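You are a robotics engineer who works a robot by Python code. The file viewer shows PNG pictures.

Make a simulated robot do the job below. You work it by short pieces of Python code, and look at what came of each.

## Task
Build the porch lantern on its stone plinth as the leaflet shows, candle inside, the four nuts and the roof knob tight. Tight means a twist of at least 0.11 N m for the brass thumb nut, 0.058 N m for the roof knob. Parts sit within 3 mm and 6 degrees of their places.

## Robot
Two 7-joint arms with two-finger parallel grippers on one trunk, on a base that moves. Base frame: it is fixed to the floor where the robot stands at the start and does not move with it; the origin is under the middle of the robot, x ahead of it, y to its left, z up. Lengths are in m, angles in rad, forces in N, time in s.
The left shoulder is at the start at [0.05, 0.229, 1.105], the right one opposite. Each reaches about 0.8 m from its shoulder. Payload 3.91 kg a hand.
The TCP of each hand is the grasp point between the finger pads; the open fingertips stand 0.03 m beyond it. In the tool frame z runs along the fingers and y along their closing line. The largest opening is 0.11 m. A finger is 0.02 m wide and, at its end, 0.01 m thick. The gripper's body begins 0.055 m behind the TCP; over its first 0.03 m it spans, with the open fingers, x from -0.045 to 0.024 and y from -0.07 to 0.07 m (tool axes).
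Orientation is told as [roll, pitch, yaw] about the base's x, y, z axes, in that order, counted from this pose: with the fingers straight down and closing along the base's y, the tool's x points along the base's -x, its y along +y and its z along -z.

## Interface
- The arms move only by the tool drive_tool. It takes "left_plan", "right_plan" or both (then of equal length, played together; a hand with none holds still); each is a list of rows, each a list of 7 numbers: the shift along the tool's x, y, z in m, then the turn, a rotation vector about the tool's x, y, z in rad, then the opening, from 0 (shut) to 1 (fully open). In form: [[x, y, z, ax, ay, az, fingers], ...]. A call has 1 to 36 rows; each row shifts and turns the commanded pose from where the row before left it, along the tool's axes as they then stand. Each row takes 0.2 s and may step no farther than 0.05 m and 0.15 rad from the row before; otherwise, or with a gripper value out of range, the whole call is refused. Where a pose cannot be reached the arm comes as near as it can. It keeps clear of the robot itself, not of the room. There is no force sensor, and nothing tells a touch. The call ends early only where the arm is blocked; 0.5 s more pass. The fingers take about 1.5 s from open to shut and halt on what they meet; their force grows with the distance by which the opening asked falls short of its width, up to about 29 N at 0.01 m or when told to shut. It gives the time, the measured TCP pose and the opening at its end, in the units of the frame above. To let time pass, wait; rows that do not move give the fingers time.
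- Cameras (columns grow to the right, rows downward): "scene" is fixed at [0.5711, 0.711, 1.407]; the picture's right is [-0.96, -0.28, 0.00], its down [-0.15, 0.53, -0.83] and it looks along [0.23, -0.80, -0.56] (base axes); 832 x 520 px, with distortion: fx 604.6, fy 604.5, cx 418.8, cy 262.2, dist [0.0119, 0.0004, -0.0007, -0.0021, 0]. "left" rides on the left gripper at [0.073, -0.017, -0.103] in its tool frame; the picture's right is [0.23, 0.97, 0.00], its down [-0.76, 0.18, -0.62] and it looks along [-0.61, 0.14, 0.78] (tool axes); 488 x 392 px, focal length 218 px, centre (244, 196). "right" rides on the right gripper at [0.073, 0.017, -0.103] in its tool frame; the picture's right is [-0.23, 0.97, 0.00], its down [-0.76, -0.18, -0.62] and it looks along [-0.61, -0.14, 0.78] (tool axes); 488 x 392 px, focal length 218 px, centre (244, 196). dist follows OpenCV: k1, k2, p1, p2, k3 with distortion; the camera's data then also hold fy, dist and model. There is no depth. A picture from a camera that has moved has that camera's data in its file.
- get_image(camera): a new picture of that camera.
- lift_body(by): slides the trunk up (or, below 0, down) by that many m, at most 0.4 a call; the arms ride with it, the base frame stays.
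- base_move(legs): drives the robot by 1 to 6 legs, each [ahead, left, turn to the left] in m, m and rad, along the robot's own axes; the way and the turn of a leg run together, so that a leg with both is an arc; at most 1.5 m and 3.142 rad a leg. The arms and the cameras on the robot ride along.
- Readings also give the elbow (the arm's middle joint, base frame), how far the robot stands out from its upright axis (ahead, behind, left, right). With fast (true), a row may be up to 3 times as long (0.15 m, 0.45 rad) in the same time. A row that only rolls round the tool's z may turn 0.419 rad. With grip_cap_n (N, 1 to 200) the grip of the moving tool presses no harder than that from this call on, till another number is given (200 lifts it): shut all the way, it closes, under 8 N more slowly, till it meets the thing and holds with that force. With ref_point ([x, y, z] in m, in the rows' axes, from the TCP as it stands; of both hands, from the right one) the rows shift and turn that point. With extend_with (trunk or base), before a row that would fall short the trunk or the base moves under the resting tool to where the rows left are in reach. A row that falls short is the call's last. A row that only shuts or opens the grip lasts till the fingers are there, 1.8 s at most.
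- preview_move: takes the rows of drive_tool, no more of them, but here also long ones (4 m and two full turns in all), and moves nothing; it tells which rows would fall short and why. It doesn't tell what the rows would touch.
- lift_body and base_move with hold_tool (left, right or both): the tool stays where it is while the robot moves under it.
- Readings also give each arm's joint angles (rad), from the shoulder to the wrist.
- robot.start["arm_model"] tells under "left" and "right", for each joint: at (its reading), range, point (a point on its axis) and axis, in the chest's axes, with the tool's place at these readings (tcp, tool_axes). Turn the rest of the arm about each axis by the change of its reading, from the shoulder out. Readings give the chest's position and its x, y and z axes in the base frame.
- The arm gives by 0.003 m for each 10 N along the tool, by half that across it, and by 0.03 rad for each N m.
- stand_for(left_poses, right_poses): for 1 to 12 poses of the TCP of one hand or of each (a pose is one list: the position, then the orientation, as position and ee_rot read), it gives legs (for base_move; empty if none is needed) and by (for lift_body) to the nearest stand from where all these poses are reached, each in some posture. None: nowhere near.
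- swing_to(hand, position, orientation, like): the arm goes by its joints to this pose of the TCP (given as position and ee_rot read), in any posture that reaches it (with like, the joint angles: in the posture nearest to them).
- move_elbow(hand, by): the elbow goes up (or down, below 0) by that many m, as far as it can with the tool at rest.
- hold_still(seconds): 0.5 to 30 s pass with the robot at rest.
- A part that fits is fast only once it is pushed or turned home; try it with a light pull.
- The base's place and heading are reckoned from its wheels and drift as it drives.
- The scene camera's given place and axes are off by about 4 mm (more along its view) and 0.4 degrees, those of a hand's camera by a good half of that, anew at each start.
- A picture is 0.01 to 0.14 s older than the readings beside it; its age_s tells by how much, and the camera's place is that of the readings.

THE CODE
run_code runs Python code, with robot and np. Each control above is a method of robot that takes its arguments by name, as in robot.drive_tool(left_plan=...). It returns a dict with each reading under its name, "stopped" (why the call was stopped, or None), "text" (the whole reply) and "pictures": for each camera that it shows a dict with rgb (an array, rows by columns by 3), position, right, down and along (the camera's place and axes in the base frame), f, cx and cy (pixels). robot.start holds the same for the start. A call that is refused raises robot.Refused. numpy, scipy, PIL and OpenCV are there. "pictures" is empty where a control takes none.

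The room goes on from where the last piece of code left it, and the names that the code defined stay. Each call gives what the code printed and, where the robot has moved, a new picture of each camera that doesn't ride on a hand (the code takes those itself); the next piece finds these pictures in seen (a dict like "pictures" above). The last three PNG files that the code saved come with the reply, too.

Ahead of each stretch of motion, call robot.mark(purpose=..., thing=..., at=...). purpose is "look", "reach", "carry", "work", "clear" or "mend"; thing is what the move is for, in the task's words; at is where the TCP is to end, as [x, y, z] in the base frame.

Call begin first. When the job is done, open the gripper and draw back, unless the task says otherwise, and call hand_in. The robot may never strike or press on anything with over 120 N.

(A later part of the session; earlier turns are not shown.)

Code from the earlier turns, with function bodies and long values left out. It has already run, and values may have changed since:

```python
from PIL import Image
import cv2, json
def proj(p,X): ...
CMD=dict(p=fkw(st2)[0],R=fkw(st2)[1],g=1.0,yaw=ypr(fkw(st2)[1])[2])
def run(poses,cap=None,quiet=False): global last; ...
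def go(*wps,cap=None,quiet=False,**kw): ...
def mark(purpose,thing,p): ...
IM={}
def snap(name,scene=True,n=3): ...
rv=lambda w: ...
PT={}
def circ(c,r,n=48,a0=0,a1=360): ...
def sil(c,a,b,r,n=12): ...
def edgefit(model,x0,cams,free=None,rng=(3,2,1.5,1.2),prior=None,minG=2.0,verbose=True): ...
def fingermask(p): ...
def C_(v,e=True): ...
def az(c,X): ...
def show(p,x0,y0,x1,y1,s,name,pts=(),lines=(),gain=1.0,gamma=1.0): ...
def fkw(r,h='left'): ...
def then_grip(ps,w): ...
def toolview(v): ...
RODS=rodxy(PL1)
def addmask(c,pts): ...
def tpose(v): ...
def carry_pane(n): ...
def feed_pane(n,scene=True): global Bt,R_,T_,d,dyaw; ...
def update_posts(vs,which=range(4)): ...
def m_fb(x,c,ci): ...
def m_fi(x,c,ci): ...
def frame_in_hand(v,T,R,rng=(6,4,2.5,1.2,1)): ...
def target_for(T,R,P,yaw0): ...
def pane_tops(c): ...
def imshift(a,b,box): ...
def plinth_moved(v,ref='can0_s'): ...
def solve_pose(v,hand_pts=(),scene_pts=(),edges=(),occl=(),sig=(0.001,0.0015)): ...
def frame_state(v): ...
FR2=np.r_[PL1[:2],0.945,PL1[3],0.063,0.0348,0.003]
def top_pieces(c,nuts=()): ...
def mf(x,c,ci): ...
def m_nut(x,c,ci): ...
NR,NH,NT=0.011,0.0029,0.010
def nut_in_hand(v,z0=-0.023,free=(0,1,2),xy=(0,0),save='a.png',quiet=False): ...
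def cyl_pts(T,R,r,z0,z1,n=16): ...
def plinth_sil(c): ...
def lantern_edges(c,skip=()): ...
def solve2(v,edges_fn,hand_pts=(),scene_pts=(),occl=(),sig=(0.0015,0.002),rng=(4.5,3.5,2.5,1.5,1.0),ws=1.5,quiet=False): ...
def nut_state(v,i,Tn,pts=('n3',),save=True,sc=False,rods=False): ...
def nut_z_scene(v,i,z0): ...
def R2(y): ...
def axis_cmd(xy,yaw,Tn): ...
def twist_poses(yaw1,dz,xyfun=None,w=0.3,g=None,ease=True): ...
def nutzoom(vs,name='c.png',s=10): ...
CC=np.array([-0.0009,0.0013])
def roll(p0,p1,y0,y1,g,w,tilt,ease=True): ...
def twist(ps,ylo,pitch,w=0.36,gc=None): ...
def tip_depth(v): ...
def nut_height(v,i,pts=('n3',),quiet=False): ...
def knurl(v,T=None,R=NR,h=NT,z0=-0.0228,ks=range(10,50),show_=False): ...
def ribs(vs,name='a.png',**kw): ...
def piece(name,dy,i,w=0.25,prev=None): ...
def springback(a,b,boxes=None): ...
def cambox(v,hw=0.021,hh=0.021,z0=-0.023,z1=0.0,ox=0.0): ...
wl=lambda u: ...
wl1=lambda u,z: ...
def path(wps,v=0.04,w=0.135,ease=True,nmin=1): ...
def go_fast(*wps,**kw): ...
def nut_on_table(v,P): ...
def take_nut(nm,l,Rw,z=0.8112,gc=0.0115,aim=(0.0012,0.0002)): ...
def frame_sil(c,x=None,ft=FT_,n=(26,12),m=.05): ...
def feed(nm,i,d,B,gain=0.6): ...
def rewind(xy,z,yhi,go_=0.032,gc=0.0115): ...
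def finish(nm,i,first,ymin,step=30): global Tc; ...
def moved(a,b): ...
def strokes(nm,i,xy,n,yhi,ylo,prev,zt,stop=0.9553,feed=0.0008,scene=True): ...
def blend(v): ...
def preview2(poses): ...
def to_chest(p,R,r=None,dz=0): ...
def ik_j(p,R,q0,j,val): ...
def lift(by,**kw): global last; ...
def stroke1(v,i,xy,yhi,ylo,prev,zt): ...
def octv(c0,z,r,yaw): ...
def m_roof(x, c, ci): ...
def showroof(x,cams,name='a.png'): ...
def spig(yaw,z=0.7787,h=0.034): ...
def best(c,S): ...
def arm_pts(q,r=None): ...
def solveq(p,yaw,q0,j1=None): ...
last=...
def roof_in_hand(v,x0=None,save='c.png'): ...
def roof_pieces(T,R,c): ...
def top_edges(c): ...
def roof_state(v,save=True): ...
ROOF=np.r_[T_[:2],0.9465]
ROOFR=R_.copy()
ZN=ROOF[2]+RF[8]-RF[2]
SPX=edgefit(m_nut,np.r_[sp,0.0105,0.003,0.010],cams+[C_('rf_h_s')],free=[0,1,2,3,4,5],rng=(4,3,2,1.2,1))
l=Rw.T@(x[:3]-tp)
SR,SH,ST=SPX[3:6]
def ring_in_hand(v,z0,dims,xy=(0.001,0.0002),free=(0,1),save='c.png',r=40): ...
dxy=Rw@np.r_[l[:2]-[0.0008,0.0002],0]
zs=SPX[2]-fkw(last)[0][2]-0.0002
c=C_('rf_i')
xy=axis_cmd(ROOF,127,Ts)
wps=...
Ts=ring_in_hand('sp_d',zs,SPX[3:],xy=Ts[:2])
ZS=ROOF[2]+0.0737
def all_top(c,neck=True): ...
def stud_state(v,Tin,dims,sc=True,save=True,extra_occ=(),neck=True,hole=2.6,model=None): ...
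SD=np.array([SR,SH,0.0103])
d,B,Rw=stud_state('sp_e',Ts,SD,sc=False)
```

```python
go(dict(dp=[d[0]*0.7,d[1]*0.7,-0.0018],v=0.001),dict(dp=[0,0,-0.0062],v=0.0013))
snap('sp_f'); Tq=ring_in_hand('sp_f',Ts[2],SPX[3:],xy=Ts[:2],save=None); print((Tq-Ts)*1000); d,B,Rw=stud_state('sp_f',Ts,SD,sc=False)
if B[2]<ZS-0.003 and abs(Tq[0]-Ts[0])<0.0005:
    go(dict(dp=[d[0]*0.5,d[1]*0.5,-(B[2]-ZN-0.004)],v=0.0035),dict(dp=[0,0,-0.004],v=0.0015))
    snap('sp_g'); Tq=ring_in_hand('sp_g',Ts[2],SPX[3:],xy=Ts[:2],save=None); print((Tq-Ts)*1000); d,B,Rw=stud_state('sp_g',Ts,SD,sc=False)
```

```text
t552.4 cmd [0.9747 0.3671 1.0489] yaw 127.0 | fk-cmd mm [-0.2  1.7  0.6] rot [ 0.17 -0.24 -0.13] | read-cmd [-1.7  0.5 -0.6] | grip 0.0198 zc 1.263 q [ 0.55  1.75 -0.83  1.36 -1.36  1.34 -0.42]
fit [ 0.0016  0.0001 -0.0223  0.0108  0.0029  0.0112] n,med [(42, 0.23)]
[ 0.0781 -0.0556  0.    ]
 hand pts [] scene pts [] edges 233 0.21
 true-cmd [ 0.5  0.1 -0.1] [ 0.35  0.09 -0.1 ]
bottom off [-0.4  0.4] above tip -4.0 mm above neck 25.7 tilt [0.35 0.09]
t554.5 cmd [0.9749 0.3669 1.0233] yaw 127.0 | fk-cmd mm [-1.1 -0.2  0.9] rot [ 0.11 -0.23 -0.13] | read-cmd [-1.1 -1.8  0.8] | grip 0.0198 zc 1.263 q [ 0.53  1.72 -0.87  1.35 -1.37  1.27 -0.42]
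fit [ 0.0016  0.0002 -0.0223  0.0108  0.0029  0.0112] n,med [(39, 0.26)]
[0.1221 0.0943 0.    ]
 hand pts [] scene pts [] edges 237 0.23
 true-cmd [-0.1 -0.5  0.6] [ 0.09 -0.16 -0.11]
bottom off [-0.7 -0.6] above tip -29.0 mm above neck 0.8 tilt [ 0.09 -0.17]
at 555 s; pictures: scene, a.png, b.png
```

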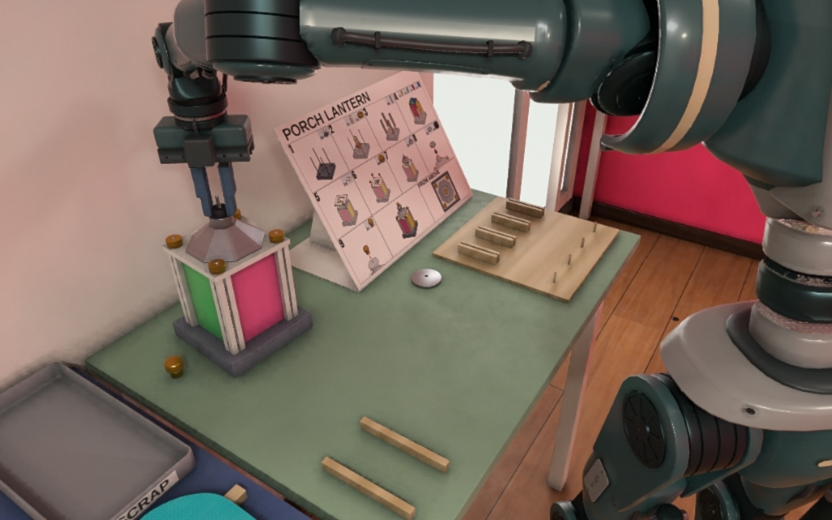

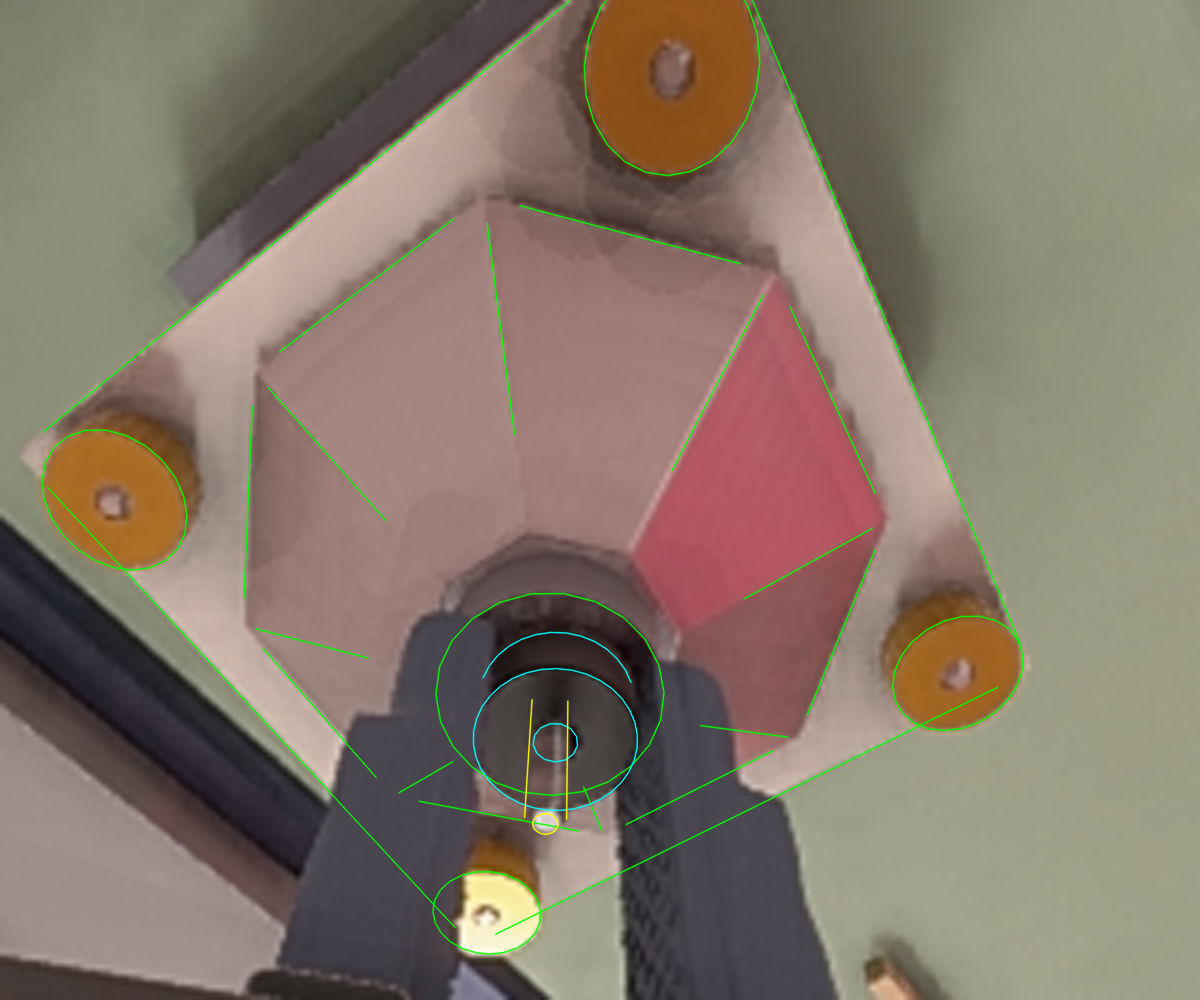

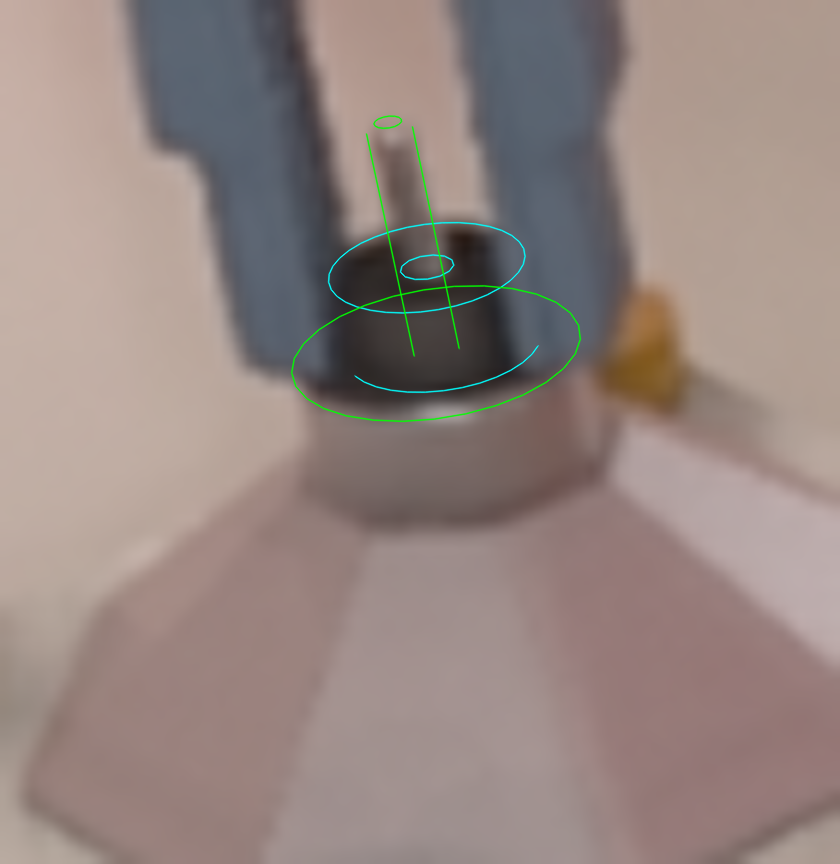

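```python
def m_cap(x,c,ci):
    # u v zhole R rhole drop(rim top below hole) hrim
    a=az(c,x[:3]); Pr=np.r_[x[:2],x[2]-x[5]]; el=np.degrees(np.arctan2(c['position'][2]-x[2],np.linalg.norm(c['position'][:2]-x[:2])))
    L=[circ(Pr,x[3],48),circ(x[:3],x[4],12)]
    if c.get('side',True): L.append(circ(Pr-[0,0,x[6]],x[3],16,a-55,a+55))
    return L
cams=[]
for v in('n4_a','n4_c','n3_a','n3_c'):
    blend(v); c=C_(v); c['side']=v[:2]=='n3'; cams.append(c)
cs=C_('n1_k3_s'); cs['rgb']=IM['roofS']['rgb']; cams.append(cs)
CP=np.r_[PT['cap'],0.026,0.0029,0.004,0.004]
CP=edgefit(m_cap,CP,cams,free=range(7),rng=(3,2,1.2,1))
out=[]
for c in cams:
    q=proj(c,CP[:3]); r=22 if c['rgb'].shape[1]>800 else 70
    out.append(cv2.resize(show(c,q[0]-r,q[1]-r,q[0]+r,q[1]+r,round(225/r)+1,None,gamma=0.7,lines=m_cap(CP,c,0)),(450,450)))
out.append(cv2.resize(show(cs,q[0]-22,q[1]-22,q[0]+22,q[1]+22,11,None,gamma=0.7),(450,450)))
Image.fromarray(np.vstack([np.hstack(out[:3]),np.hstack(out[3:])])).save('a.png')
```

```text
fit [0.807  0.0952 0.787  0.0268 0.0028 0.0038 0.    ] n,med [(54, 0.37), (54, 0.23), (9, 0.49), (10, 0.17), (76, 0.2)]
at 555 s; pictures: a.png
```

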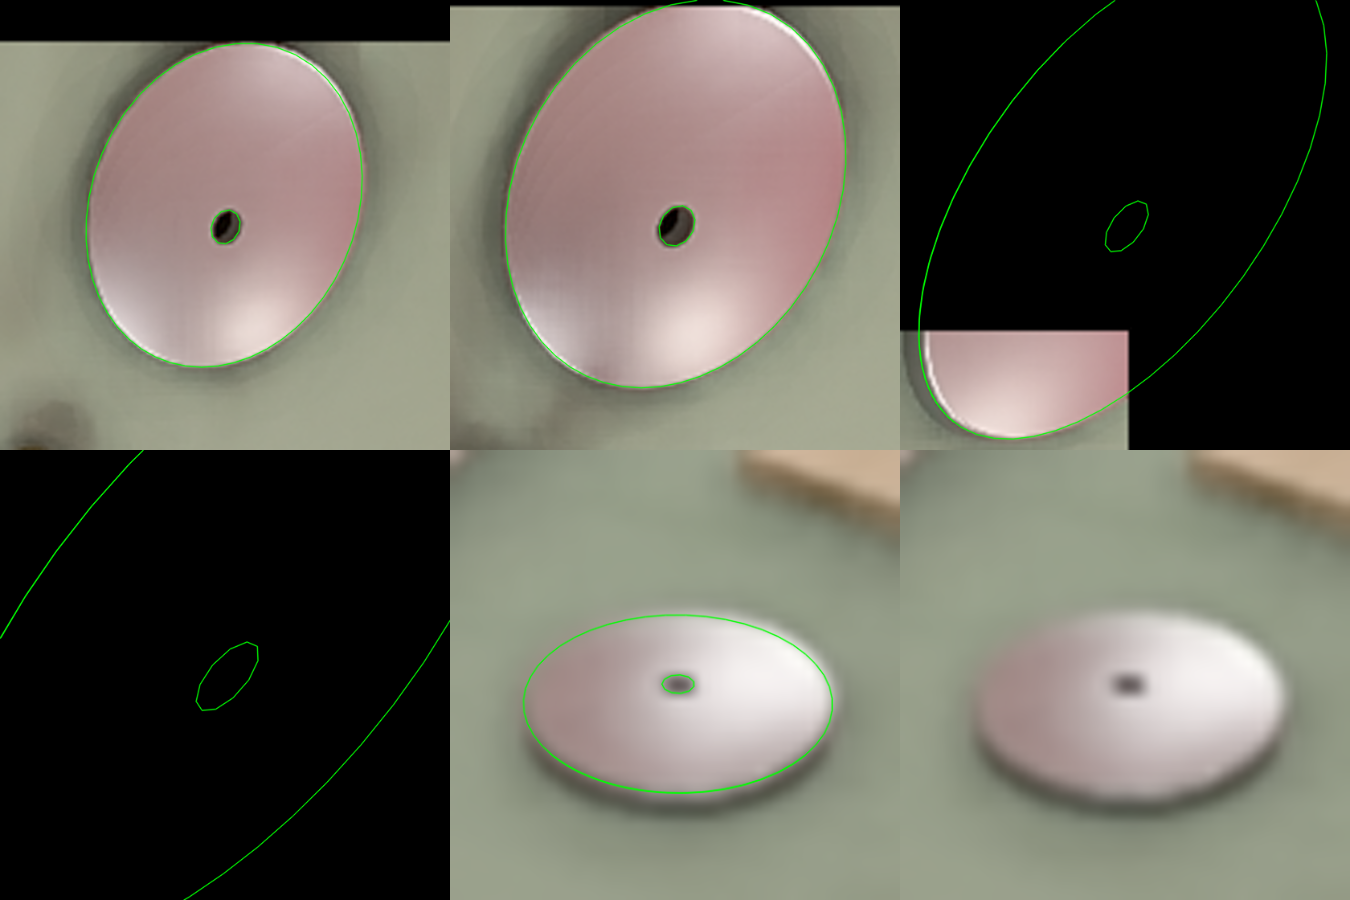

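```python
CP[5:7]=[0.004,0.004]; CP[3]=0.027
run(then_grip(path([dict(dp=[0.0003,0.0003,-0.0009],v=0.001)]),0.036),quiet=True)
mark('clear','black spacer',CMD['p']+[0,0,0.035])
wps=[dict(dp=[-0.001,0,0.028],v=0.012),dict(p=[0.93,0.32,1.07],yaw=124,g=0.05),dict(p=[0.84,0.18,0.98],yaw=116,g=0.07),dict(p=[0.812,0.105,0.885],yaw=111,g=0.074),dict(p=[CP[0]-CC[0],CP[1]-CC[1],0.84],yaw=110,v=0.016)]
preview2(path(wps,v=0.033))
mark('reach','roof cap',[CP[0],CP[1],0.809])
go(*wps,v=0.033)
snap('cp_a'); blend('cp_a'); c=C_('cp_a'); c['side']=False; tp,Rw=tpose('cp_a')
x=edgefit(m_cap,CP,[c],free=[0,1],rng=(5,3,2,1.2,1)); l=Rw.T@(x[:3]-tp); print(l*1000)
x3=edgefit(m_cap,x,[c],free=[0,1,2],rng=(1.2,1)); print((x3-x)[:3]*1000)
show(c,60,0,460,240,3,'a.png',lines=m_cap(x,c,0))
show(C_('cp_a_s'),140,160,330,390,4,'b.png')
```

```text
every row is in reach
t559.2 cmd [0.8079 0.0939 0.84  ] yaw 110.0 | fk-cmd mm [ 0.1  0.1 -0.7] rot [-0.06 -0.04 -0.16] | read-cmd [ 0.8 -0.2  0.4] | grip 0.0738 zc 1.263 q [ 0.53  1.01 -0.94  1.65 -2.09  1.31  0.17]
fit [0.8067 0.0946 0.787  0.027  0.0028 0.004  0.004 ] n,med [(50, 0.26)]
[  1.0519   0.7358 -52.5402]
fit [0.8065 0.0958 0.7845 0.027  0.0028 0.004  0.004 ] n,med [(60, 0.14)]
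[-0.2565  1.1733 -2.4891]
at 559 s; pictures: scene, a.png, b.png
```

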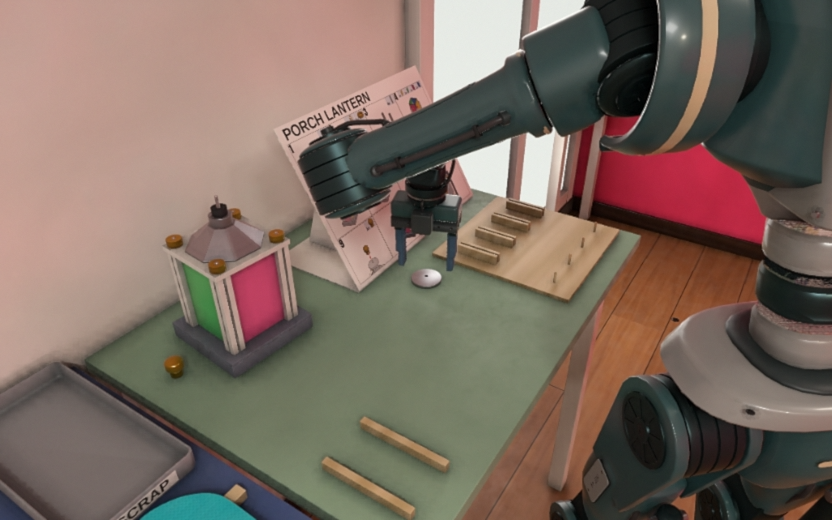

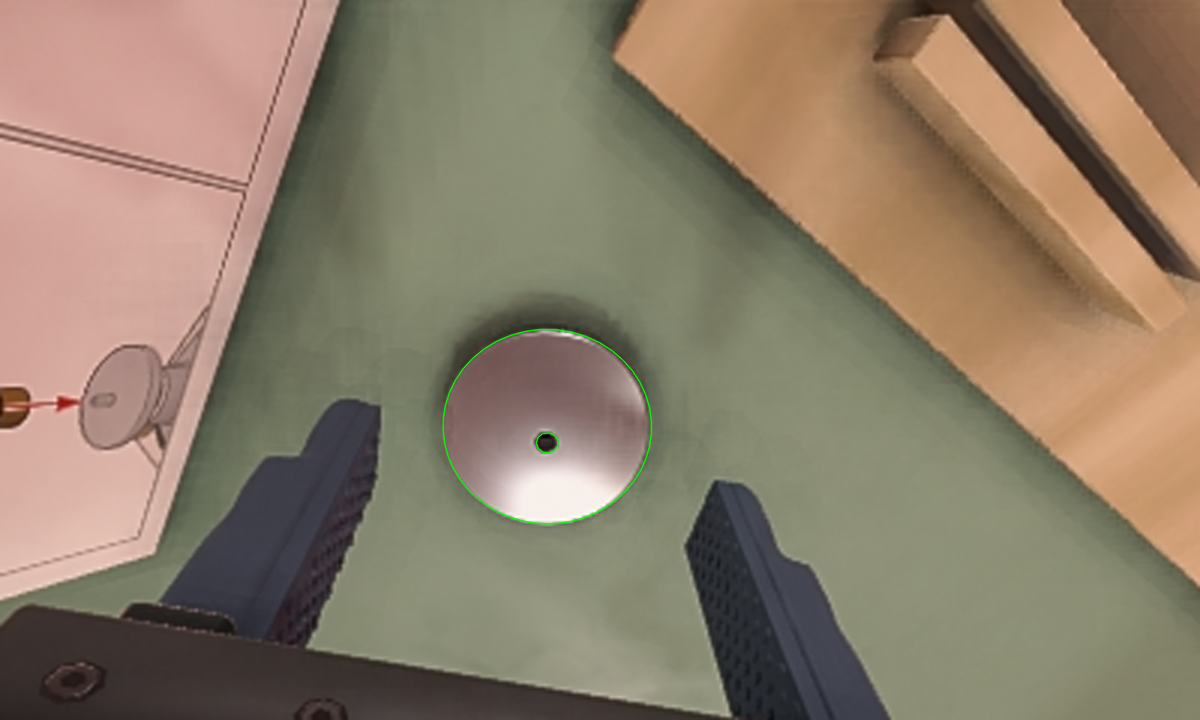

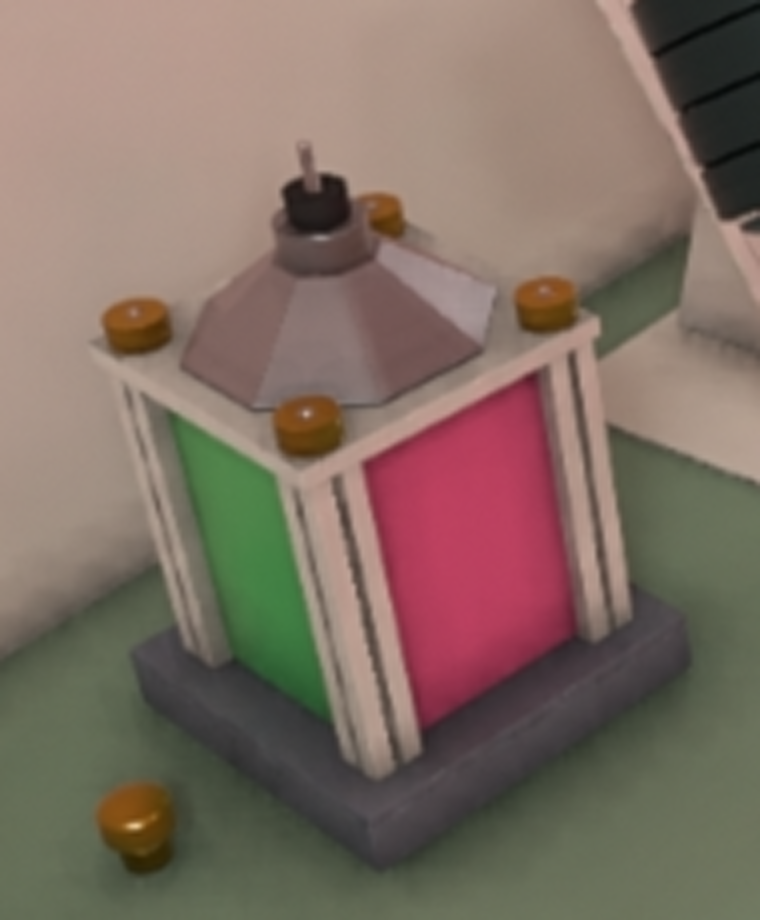

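```python
dxy=Rw@np.r_[l[:2]-[0.0008,0.0002],0]
go(dict(p=[CMD['p'][0]+dxy[0],CMD['p'][1]+dxy[1],0.817],g=0.068,v=0.006),dict(p=[CMD['p'][0]+dxy[0],CMD['p'][1]+dxy[1],0.8100],g=0.066,v=0.003))
snap('cp_b'); blend('cp_b'); c=C_('cp_b'); c['side']=False; tp,Rw=tpose('cp_b')
x=edgefit(m_cap,CP,[c],free=[0,1],rng=(4,3,2,1.2,1)); print(Rw.T@(x[:3]-tp)*1000,tp)
show(c,140,90,350,220,5,'a.png',lines=m_cap(x,c,0))
cs=C_('cp_b_s'); q=proj(cs,CP[:3]); w=last['left_grip_width']/2
tips=[np.array([tp+Rw@[a,s*(w+b),-0.03] for a,b in((-.0095,0),(.0095,0),(.0095,.008),(-.0095,.008),(-.0095,0))]) for s in(1,-1)]
show(cs,q[0]-36,q[1]-30,q[0]+36,q[1]+20,14,'b.png',lines=tips,gamma=0.7)
```

```text
t561.1 cmd [0.8073 0.0939 0.81  ] yaw 110.0 | fk-cmd mm [ 0.2 -1.  -0.4] rot [-0.01  0.06 -0.17] | read-cmd [-0.1 -0.6  1.4] | grip 0.066 zc 1.263 q [ 0.51  0.96 -0.96  1.57 -2.12  1.26  0.14]
fit [0.8066 0.0952 0.787  0.027  0.0028 0.004  0.004 ] n,med [(48, 0.26)]
[  1.7803  -0.0476 -22.8477] [0.8072 0.0935 0.8099]
at 561 s; pictures: scene, a.png, b.png
```

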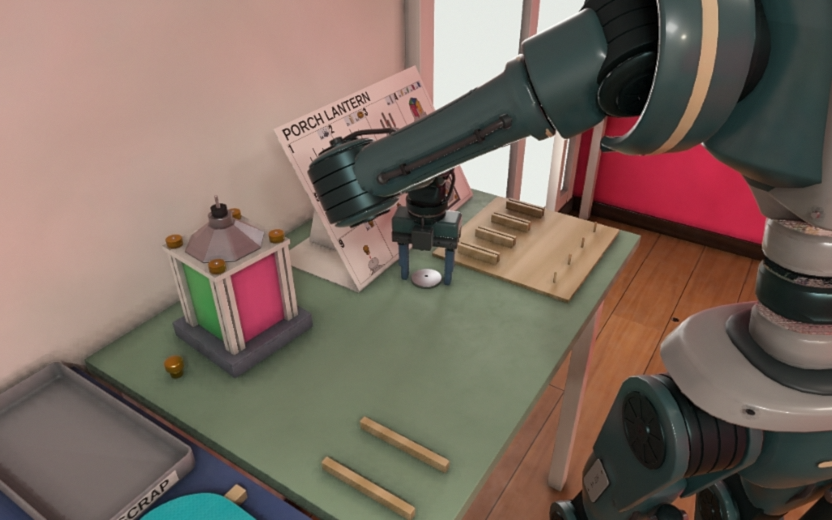

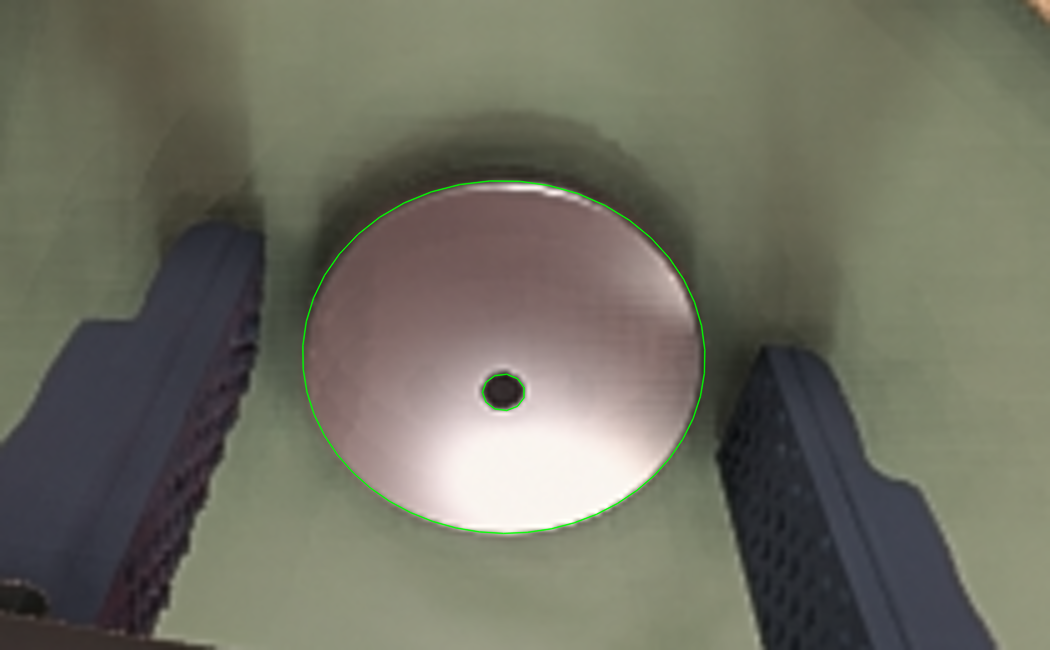

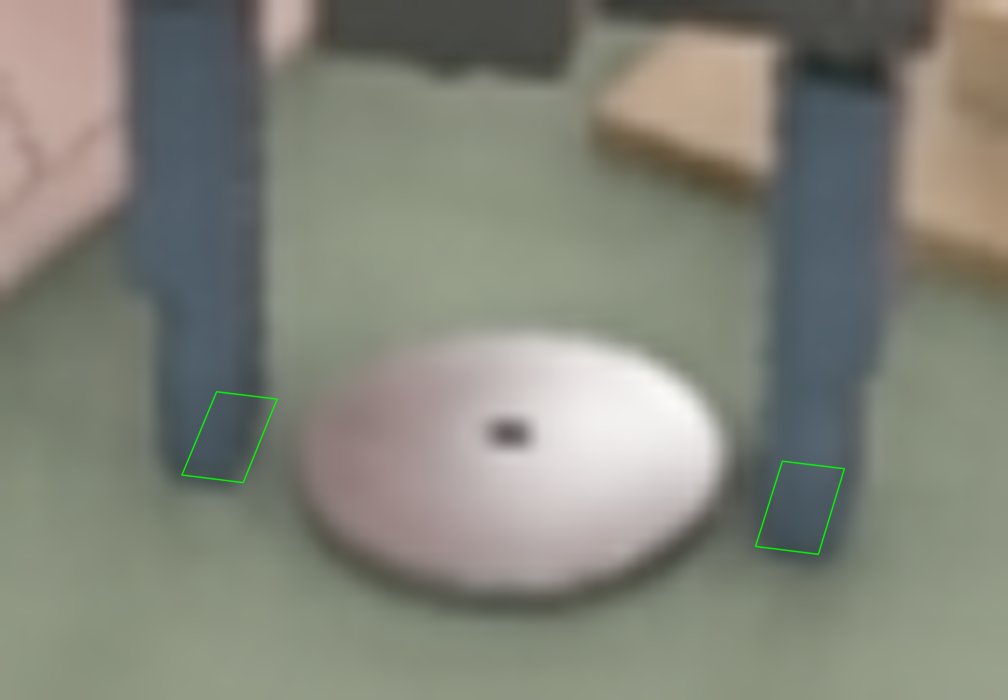

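```python
run(then_grip(path([dict(dp=[0,0.0003,-0.0005],v=0.001)]),0.045))
snap('cp_c',scene=False)
def cap_in_hand(v,z0,xy=(0.0015,0.0002),free=(0,1),save='c.png'):
    c=toolview(v); c['mask']=fingermask(IM[v]); c['side']=False; x=np.r_[xy[0],xy[1],z0,0.0266,CP[4:]]
    x=edgefit(m_cap,x,[c],free=[0,1],rng=(4,3,2),verbose=False); x=edgefit(m_cap,x,[c],free=list(free),rng=(2,1.2,1))
    if save: show(c,160,105,330,215,6,save,gamma=0.8,lines=m_cap(x,c,0))
    return x[:3]
zc=CP[2]-fkw(last)[0][2]-0.0002; Tc0=cap_in_hand('cp_c',zc,save=None); print(Tc0*1000,cap_in_hand('cp_c',zc,save=None,free=(0,1,2))*1000)
assert 0.048<last['left_grip_width']<0.056
mark('carry','roof cap',[ROOF[0],ROOF[1],1.032])
go(dict(dp=[0.0,0.003,0.022],v=0.007))
snap('cp_c2'); Tcp=cap_in_hand('cp_c2',zc); print(Tcp*1000)
cs=C_('cp_c2_s'); q=proj(cs,CP[:3]+[0,0,0.022]); show(cs,q[0]-36,q[1]-30,q[0]+36,q[1]+20,14,'b.png',gamma=0.7)
```

```text
t561.7 cmd [0.8073 0.0942 0.8095] yaw 110.0 | fk-cmd mm [ 0.8 -1.1 -0.3] rot [-0.04  0.12 -0.22] | read-cmd [-0.1  0.2  1. ] | grip 0.0526 zc 1.263 q [ 0.51  0.96 -0.96  1.56 -2.12  1.25  0.14]
fit [ 0.0016 -0.     -0.0224  0.0266  0.0028  0.004   0.004 ] n,med [(49, 0.25)]
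fit [ 0.0014 -0.     -0.022   0.0266  0.0028  0.004   0.004 ] n,med [(49, 0.22)]
[  1.6159  -0.0295 -22.4051] [  1.3787  -0.0365 -21.9708]
t563.0 cmd [0.8073 0.0972 0.8315] yaw 110.0 | fk-cmd mm [ 0.9 -0.8  0.4] rot [-0.15 -0.   -0.19] | read-cmd [1.5 0.1 0.7] | grip 0.0526 zc 1.263 q [ 0.52  1.01 -0.94  1.63 -2.09  1.29  0.16]
fit [ 0.0016 -0.     -0.0224  0.0266  0.0028  0.004   0.004 ] n,med [(47, 0.26)]
[  1.5861  -0.0402 -22.4051]
at 563 s; pictures: scene, c.png, b.png
```

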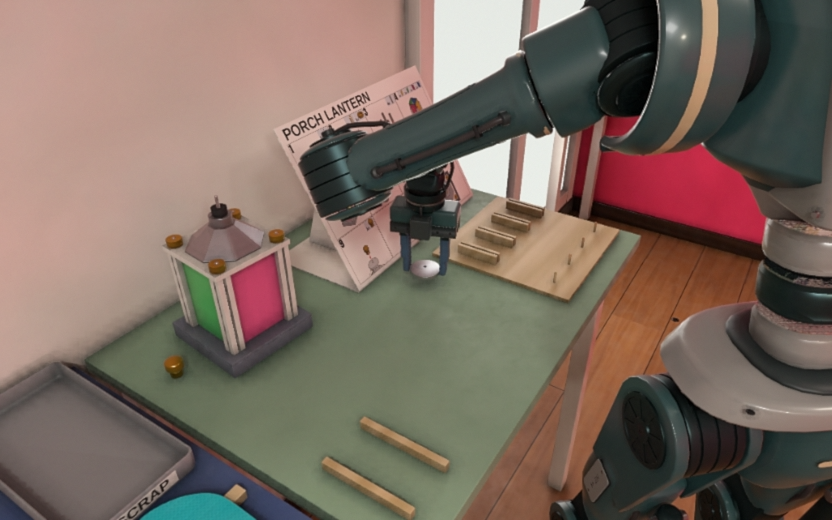

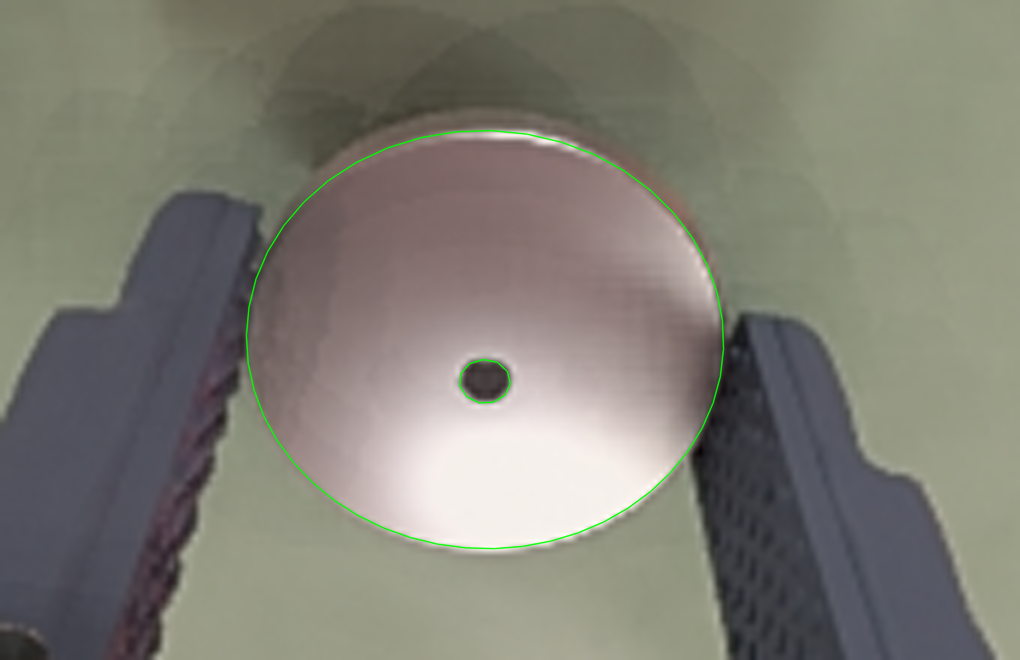

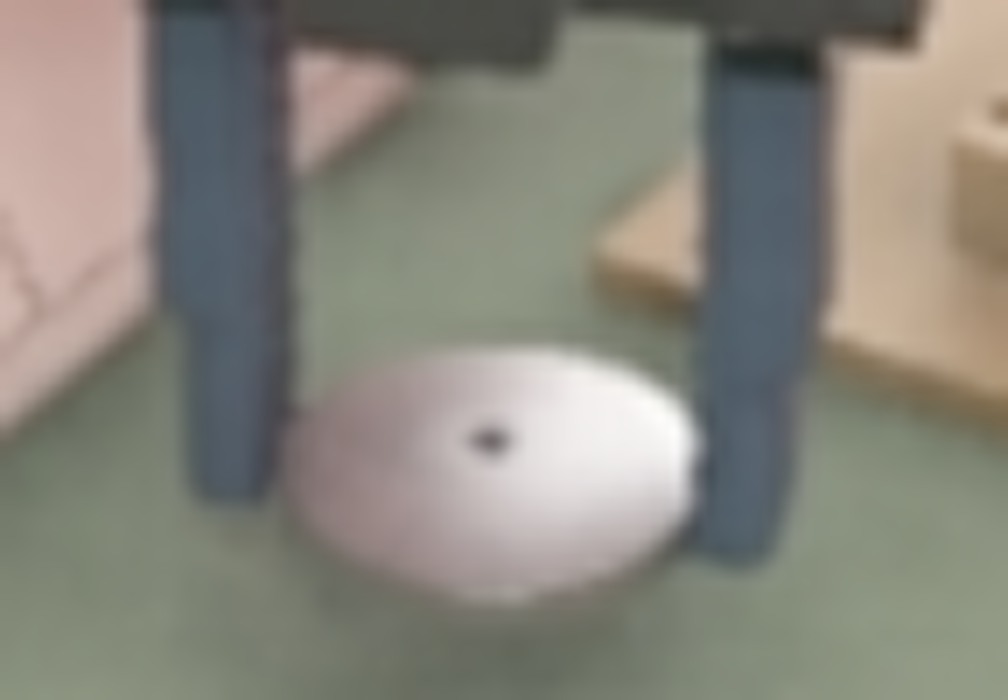

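```python
xy=np.array([0.9748,0.3672])-R2(127)@(Tcp[:2]-Ts[:2])
wps=[dict(p=[0.815,0.135,0.925],yaw=113,v=0.028),dict(p=[0.865,0.245,1.05],yaw=120),dict(p=[0.945,0.34,1.082],yaw=125),dict(p=[xy[0],xy[1],1.064],yaw=127,v=0.012)]
preview2(path(wps,v=0.033))
go(*wps,v=0.033); snap('cp_d'); Tq=cap_in_hand('cp_d',zc); print((Tq-Tcp)*1000)
CD=np.array([0.0268,0.0028,0.0086])
def m_cap2(x,c,ci): return [circ(x[:3]-[0,0,0.004],0.0266,48),circ(x[:3],0.0028,12)]
d,B,Rw=stud_state('cp_d',Tcp,CD,sc=False,neck=False,model=m_cap2)
```

```text
every row is in reach
t567.0 cmd [0.9747 0.367  1.064 ] yaw 127.0 | fk-cmd mm [ 0.3 -0.2  0.4] rot [ 0.04 -0.13 -0.15] | read-cmd [0.4 1.1 1.1] | grip 0.0526 zc 1.263 q [ 0.55  1.76 -0.79  1.36 -1.36  1.38 -0.42]
fit [ 0.002  -0.0001 -0.0224  0.0266  0.0028  0.004   0.004 ] n,med [(47, 0.23)]
[ 0.38   -0.0476  0.    ]
 hand pts [] scene pts [] edges 196 0.32
 true-cmd [0.2 0.5 0.9] [ 0.09 -0.1  -0.14]
bottom off [-0.5  0.8] above tip 13.7 mm above neck 43.5 tilt [ 0.09 -0.1 ]
at 567 s; pictures: scene, c.png, a.png, b.png
```

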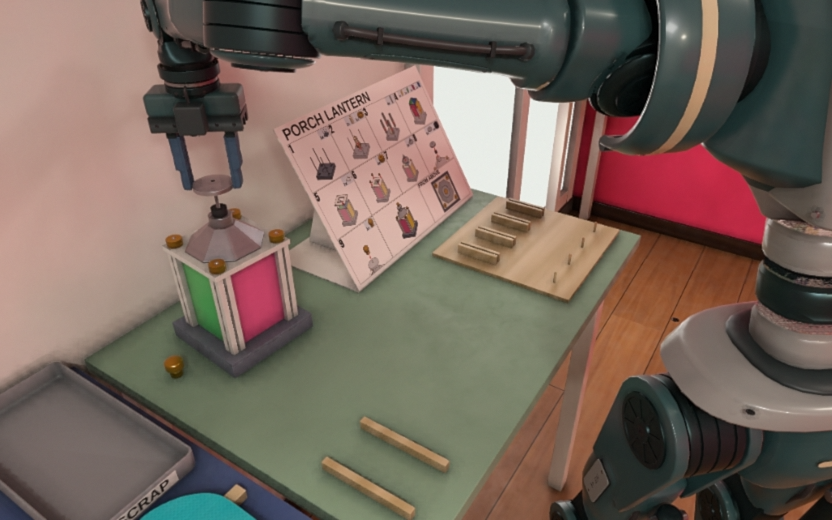

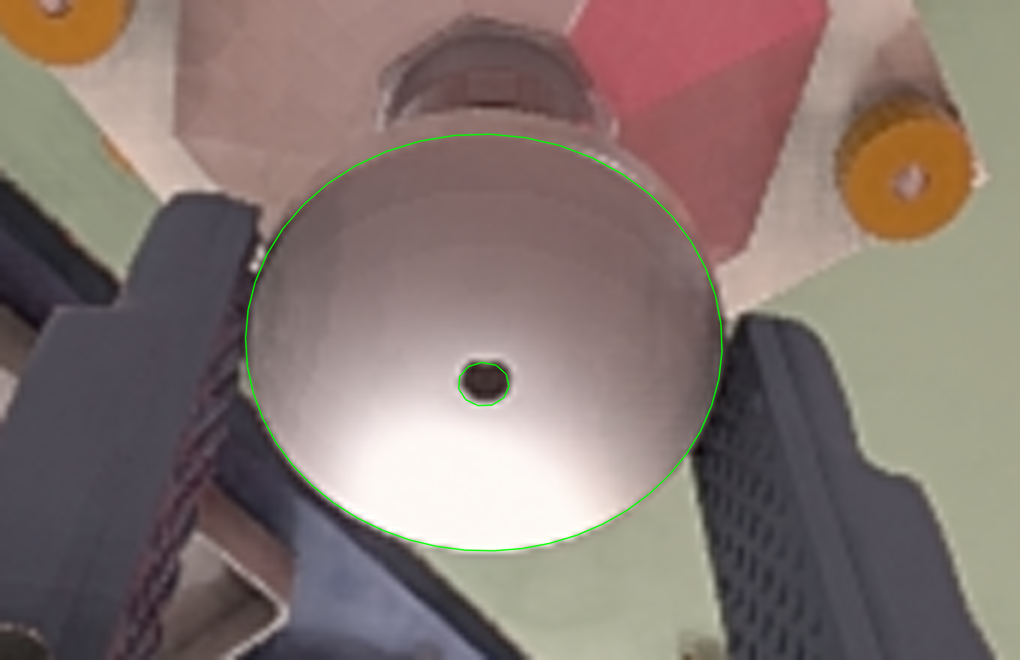

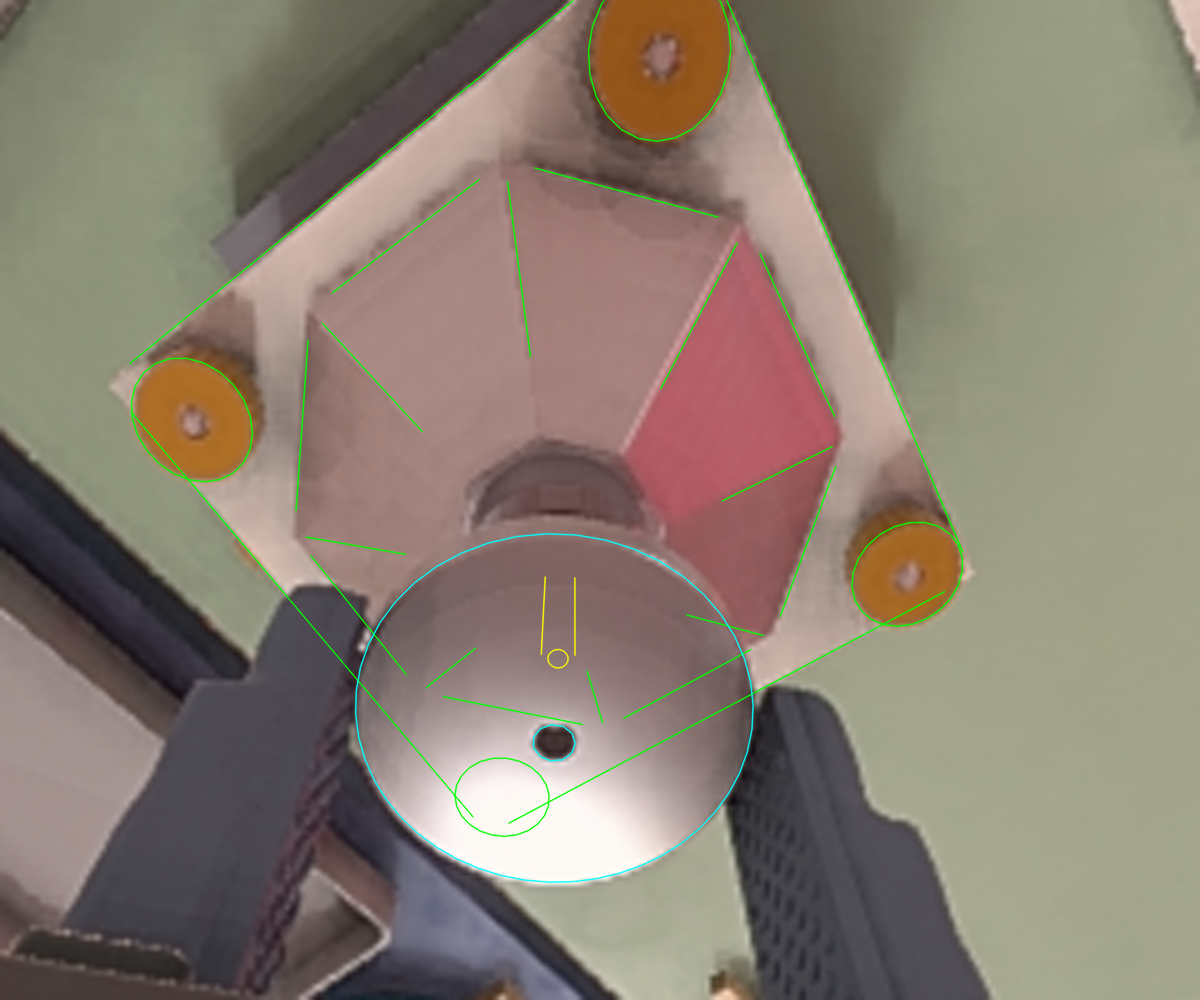

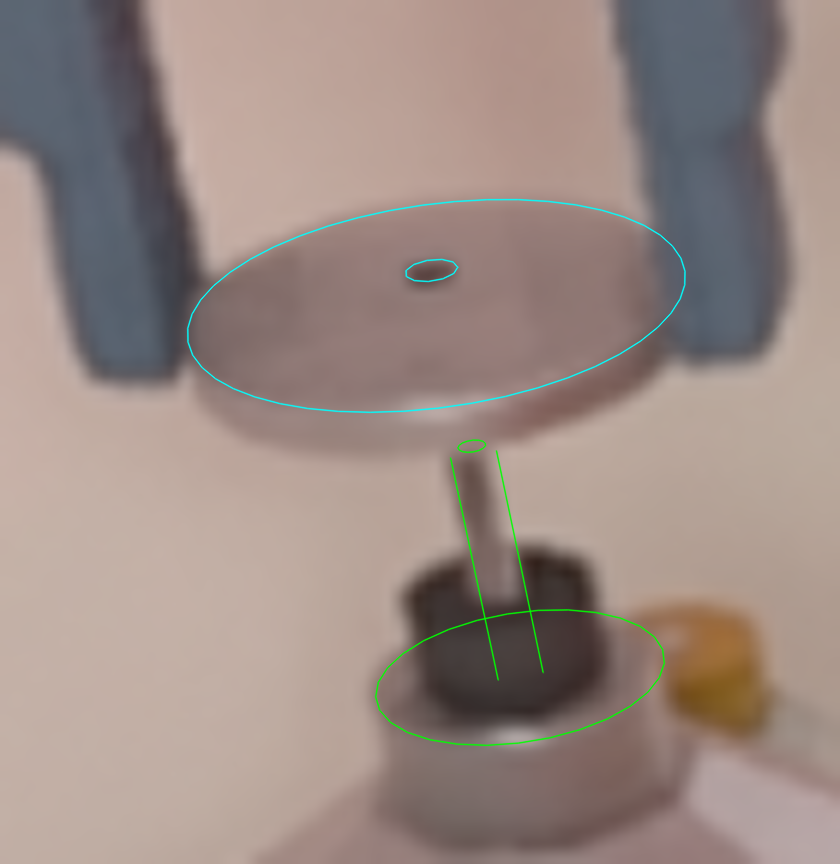

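```python
def refit_roof(v,occ,scene=None):
    global ROOF,ROOFR
    solve2(v,lambda c:[k for k in frame_sil(c) if np.abs(R2(-np.degrees(FR2[3]))@(k.mean(0)[:2]-FR2[:2])).max()>0.05]+[circ(np.r_[RODS[j][:2],0.955],NR,24) for j in range(4)],[],[],occ+[cyl_pts(ROOF,np.eye(3),0.056,0,0.001)],quiet=True)
    c=C_(v)
    for o in occ: addmask(c,o)
    x=roof_pieces(ROOF,ROOFR,c)[1]; m=lambda y,c,ci:m_roof(y,c,ci)[:-4]
    y=edgefit(m,x,[c],free=[0,1,3],rng=(2,1.2,1),verbose=False); print(v,'roof moved',np.round((y-x)[:2]*1000,2),np.round(np.degrees(y[3]-x[3]),2)); return y
def occ_of(v,Tin,dims): blend(v); tp,Rw=tpose(v); return [cyl_pts(tp+Rw@Tin,Rw,dims[0]+0.0015,0.001,-dims[2]-0.001)]
y0=refit_roof('sp_e',occ_of('sp_e',Ts,SD)); y1=refit_roof('cp_d',occ_of('cp_d',Tcp,CD))
print('scene shift of roof',imshift(IM['sp_a_s'],IM['cp_a_s'],(186,222,266,258)),'stud',imshift(IM['sp_a_s'],IM['cp_a_s'],(210,190,224,203)))
ROOF[:2]+=(y1-y0)[:2]; ROOFR=rv([0,0,y1[3]-y0[3]])@ROOFR
d,B,Rw=stud_state('cp_d',Tcp,CD,sc=True,neck=False,model=m_cap2)
```

```text
sp_e roof moved [-0.13  0.17] -0.03
cp_d roof moved [0.76 0.29] 0.47
Traceback (most recent call last):
  File "code173", line 10, in <module>
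    print('scene shift of roof',imshift(IM['sp_a_s'],IM['cp_a_s'],(186,222,266,258)),'stud',imshift(IM['sp_a_s'],IM['cp_a_s'],(210,190,224,203)))
                                                                                            ~~~~~~~^^^^^^^^^^^^^^^^^^^^^^^^^^^^^^^^^^^^^^^^^^^^^
  File "code75", line 4, in imshift
    w=np.eye(2,3,dtype=np.float32); cv2.findTransformECC(A_,B_,w,cv2.MOTION_TRANSLATION,(3,100,1e-6),None,1); return w[:,2]
                                    ~~~~~~~~~~~~~~~~~~~~^^^^^^^^^^^^^^^^^^^^^^^^^^^^^^^^^^^^^^^^^^^^^^^^^^^^
cv2.error: OpenCV(4.12.0) /io/opencv/modules/video/src/ecc.cpp:589: error: (-7:Iterations do not converge) The algorithm stopped before its convergence. The correlation is going to be minimized. Images may be uncorrelated or non-overlapped in function 'findTransformECC'
at 567 s; pictures: none, as the robot has not moved
```

```python
print('scene shift of roof',imshift(IM['sp_a_s'],IM['cp_a_s'],(186,222,266,258)))
ROOF[:2]+=(y1-y0)[:2]*0.85; ROOFR=rv([0,0,y1[3]-y0[3]])@ROOFR
d,B,Rw=stud_state('cp_d',Tcp,CD,sc=True,neck=False,model=m_cap2,save=False)
go(dict(dp=[d[0]*0.8,d[1]*0.8,-(B[2]-ZS-0.003)],v=0.003))
snap('cp_e'); d,B,Rw=stud_state('cp_e',Tcp,CD,sc=True,neck=False,model=m_cap2)
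```

```text
scene shift of roof [-0.4918 -0.2978]
 hand pts [] scene pts [-0.09 -0.37] edges 200 0.19
 true-cmd [0.5 0.6 0.9] [ 0.06 -0.06 -0.11]
bottom off [-0.9  0.8] above tip 13.7 mm above neck 43.4 tilt [ 0.06 -0.06]
t568.3 cmd [0.9755 0.3664 1.0533] yaw 127.0 | fk-cmd mm [ 0.2 -1.1 -0.3] rot [ 0.06 -0.18 -0.1 ] | read-cmd [-0.2  0.1 -0.1] | grip 0.0526 zc 1.263 q [ 0.54  1.75 -0.8   1.35 -1.36  1.35 -0.42]
 hand pts [] scene pts [-0.01 -0.31] edges 195 0.2
 true-cmd [ 0.2 -0.6 -0.2] [ 0.04 -0.06 -0.14]
bottom off [-0.4 -1. ] above tip 1.9 mm above neck 31.6 tilt [ 0.04 -0.06]
at 568 s; pictures: scene, a.png, b.png
```

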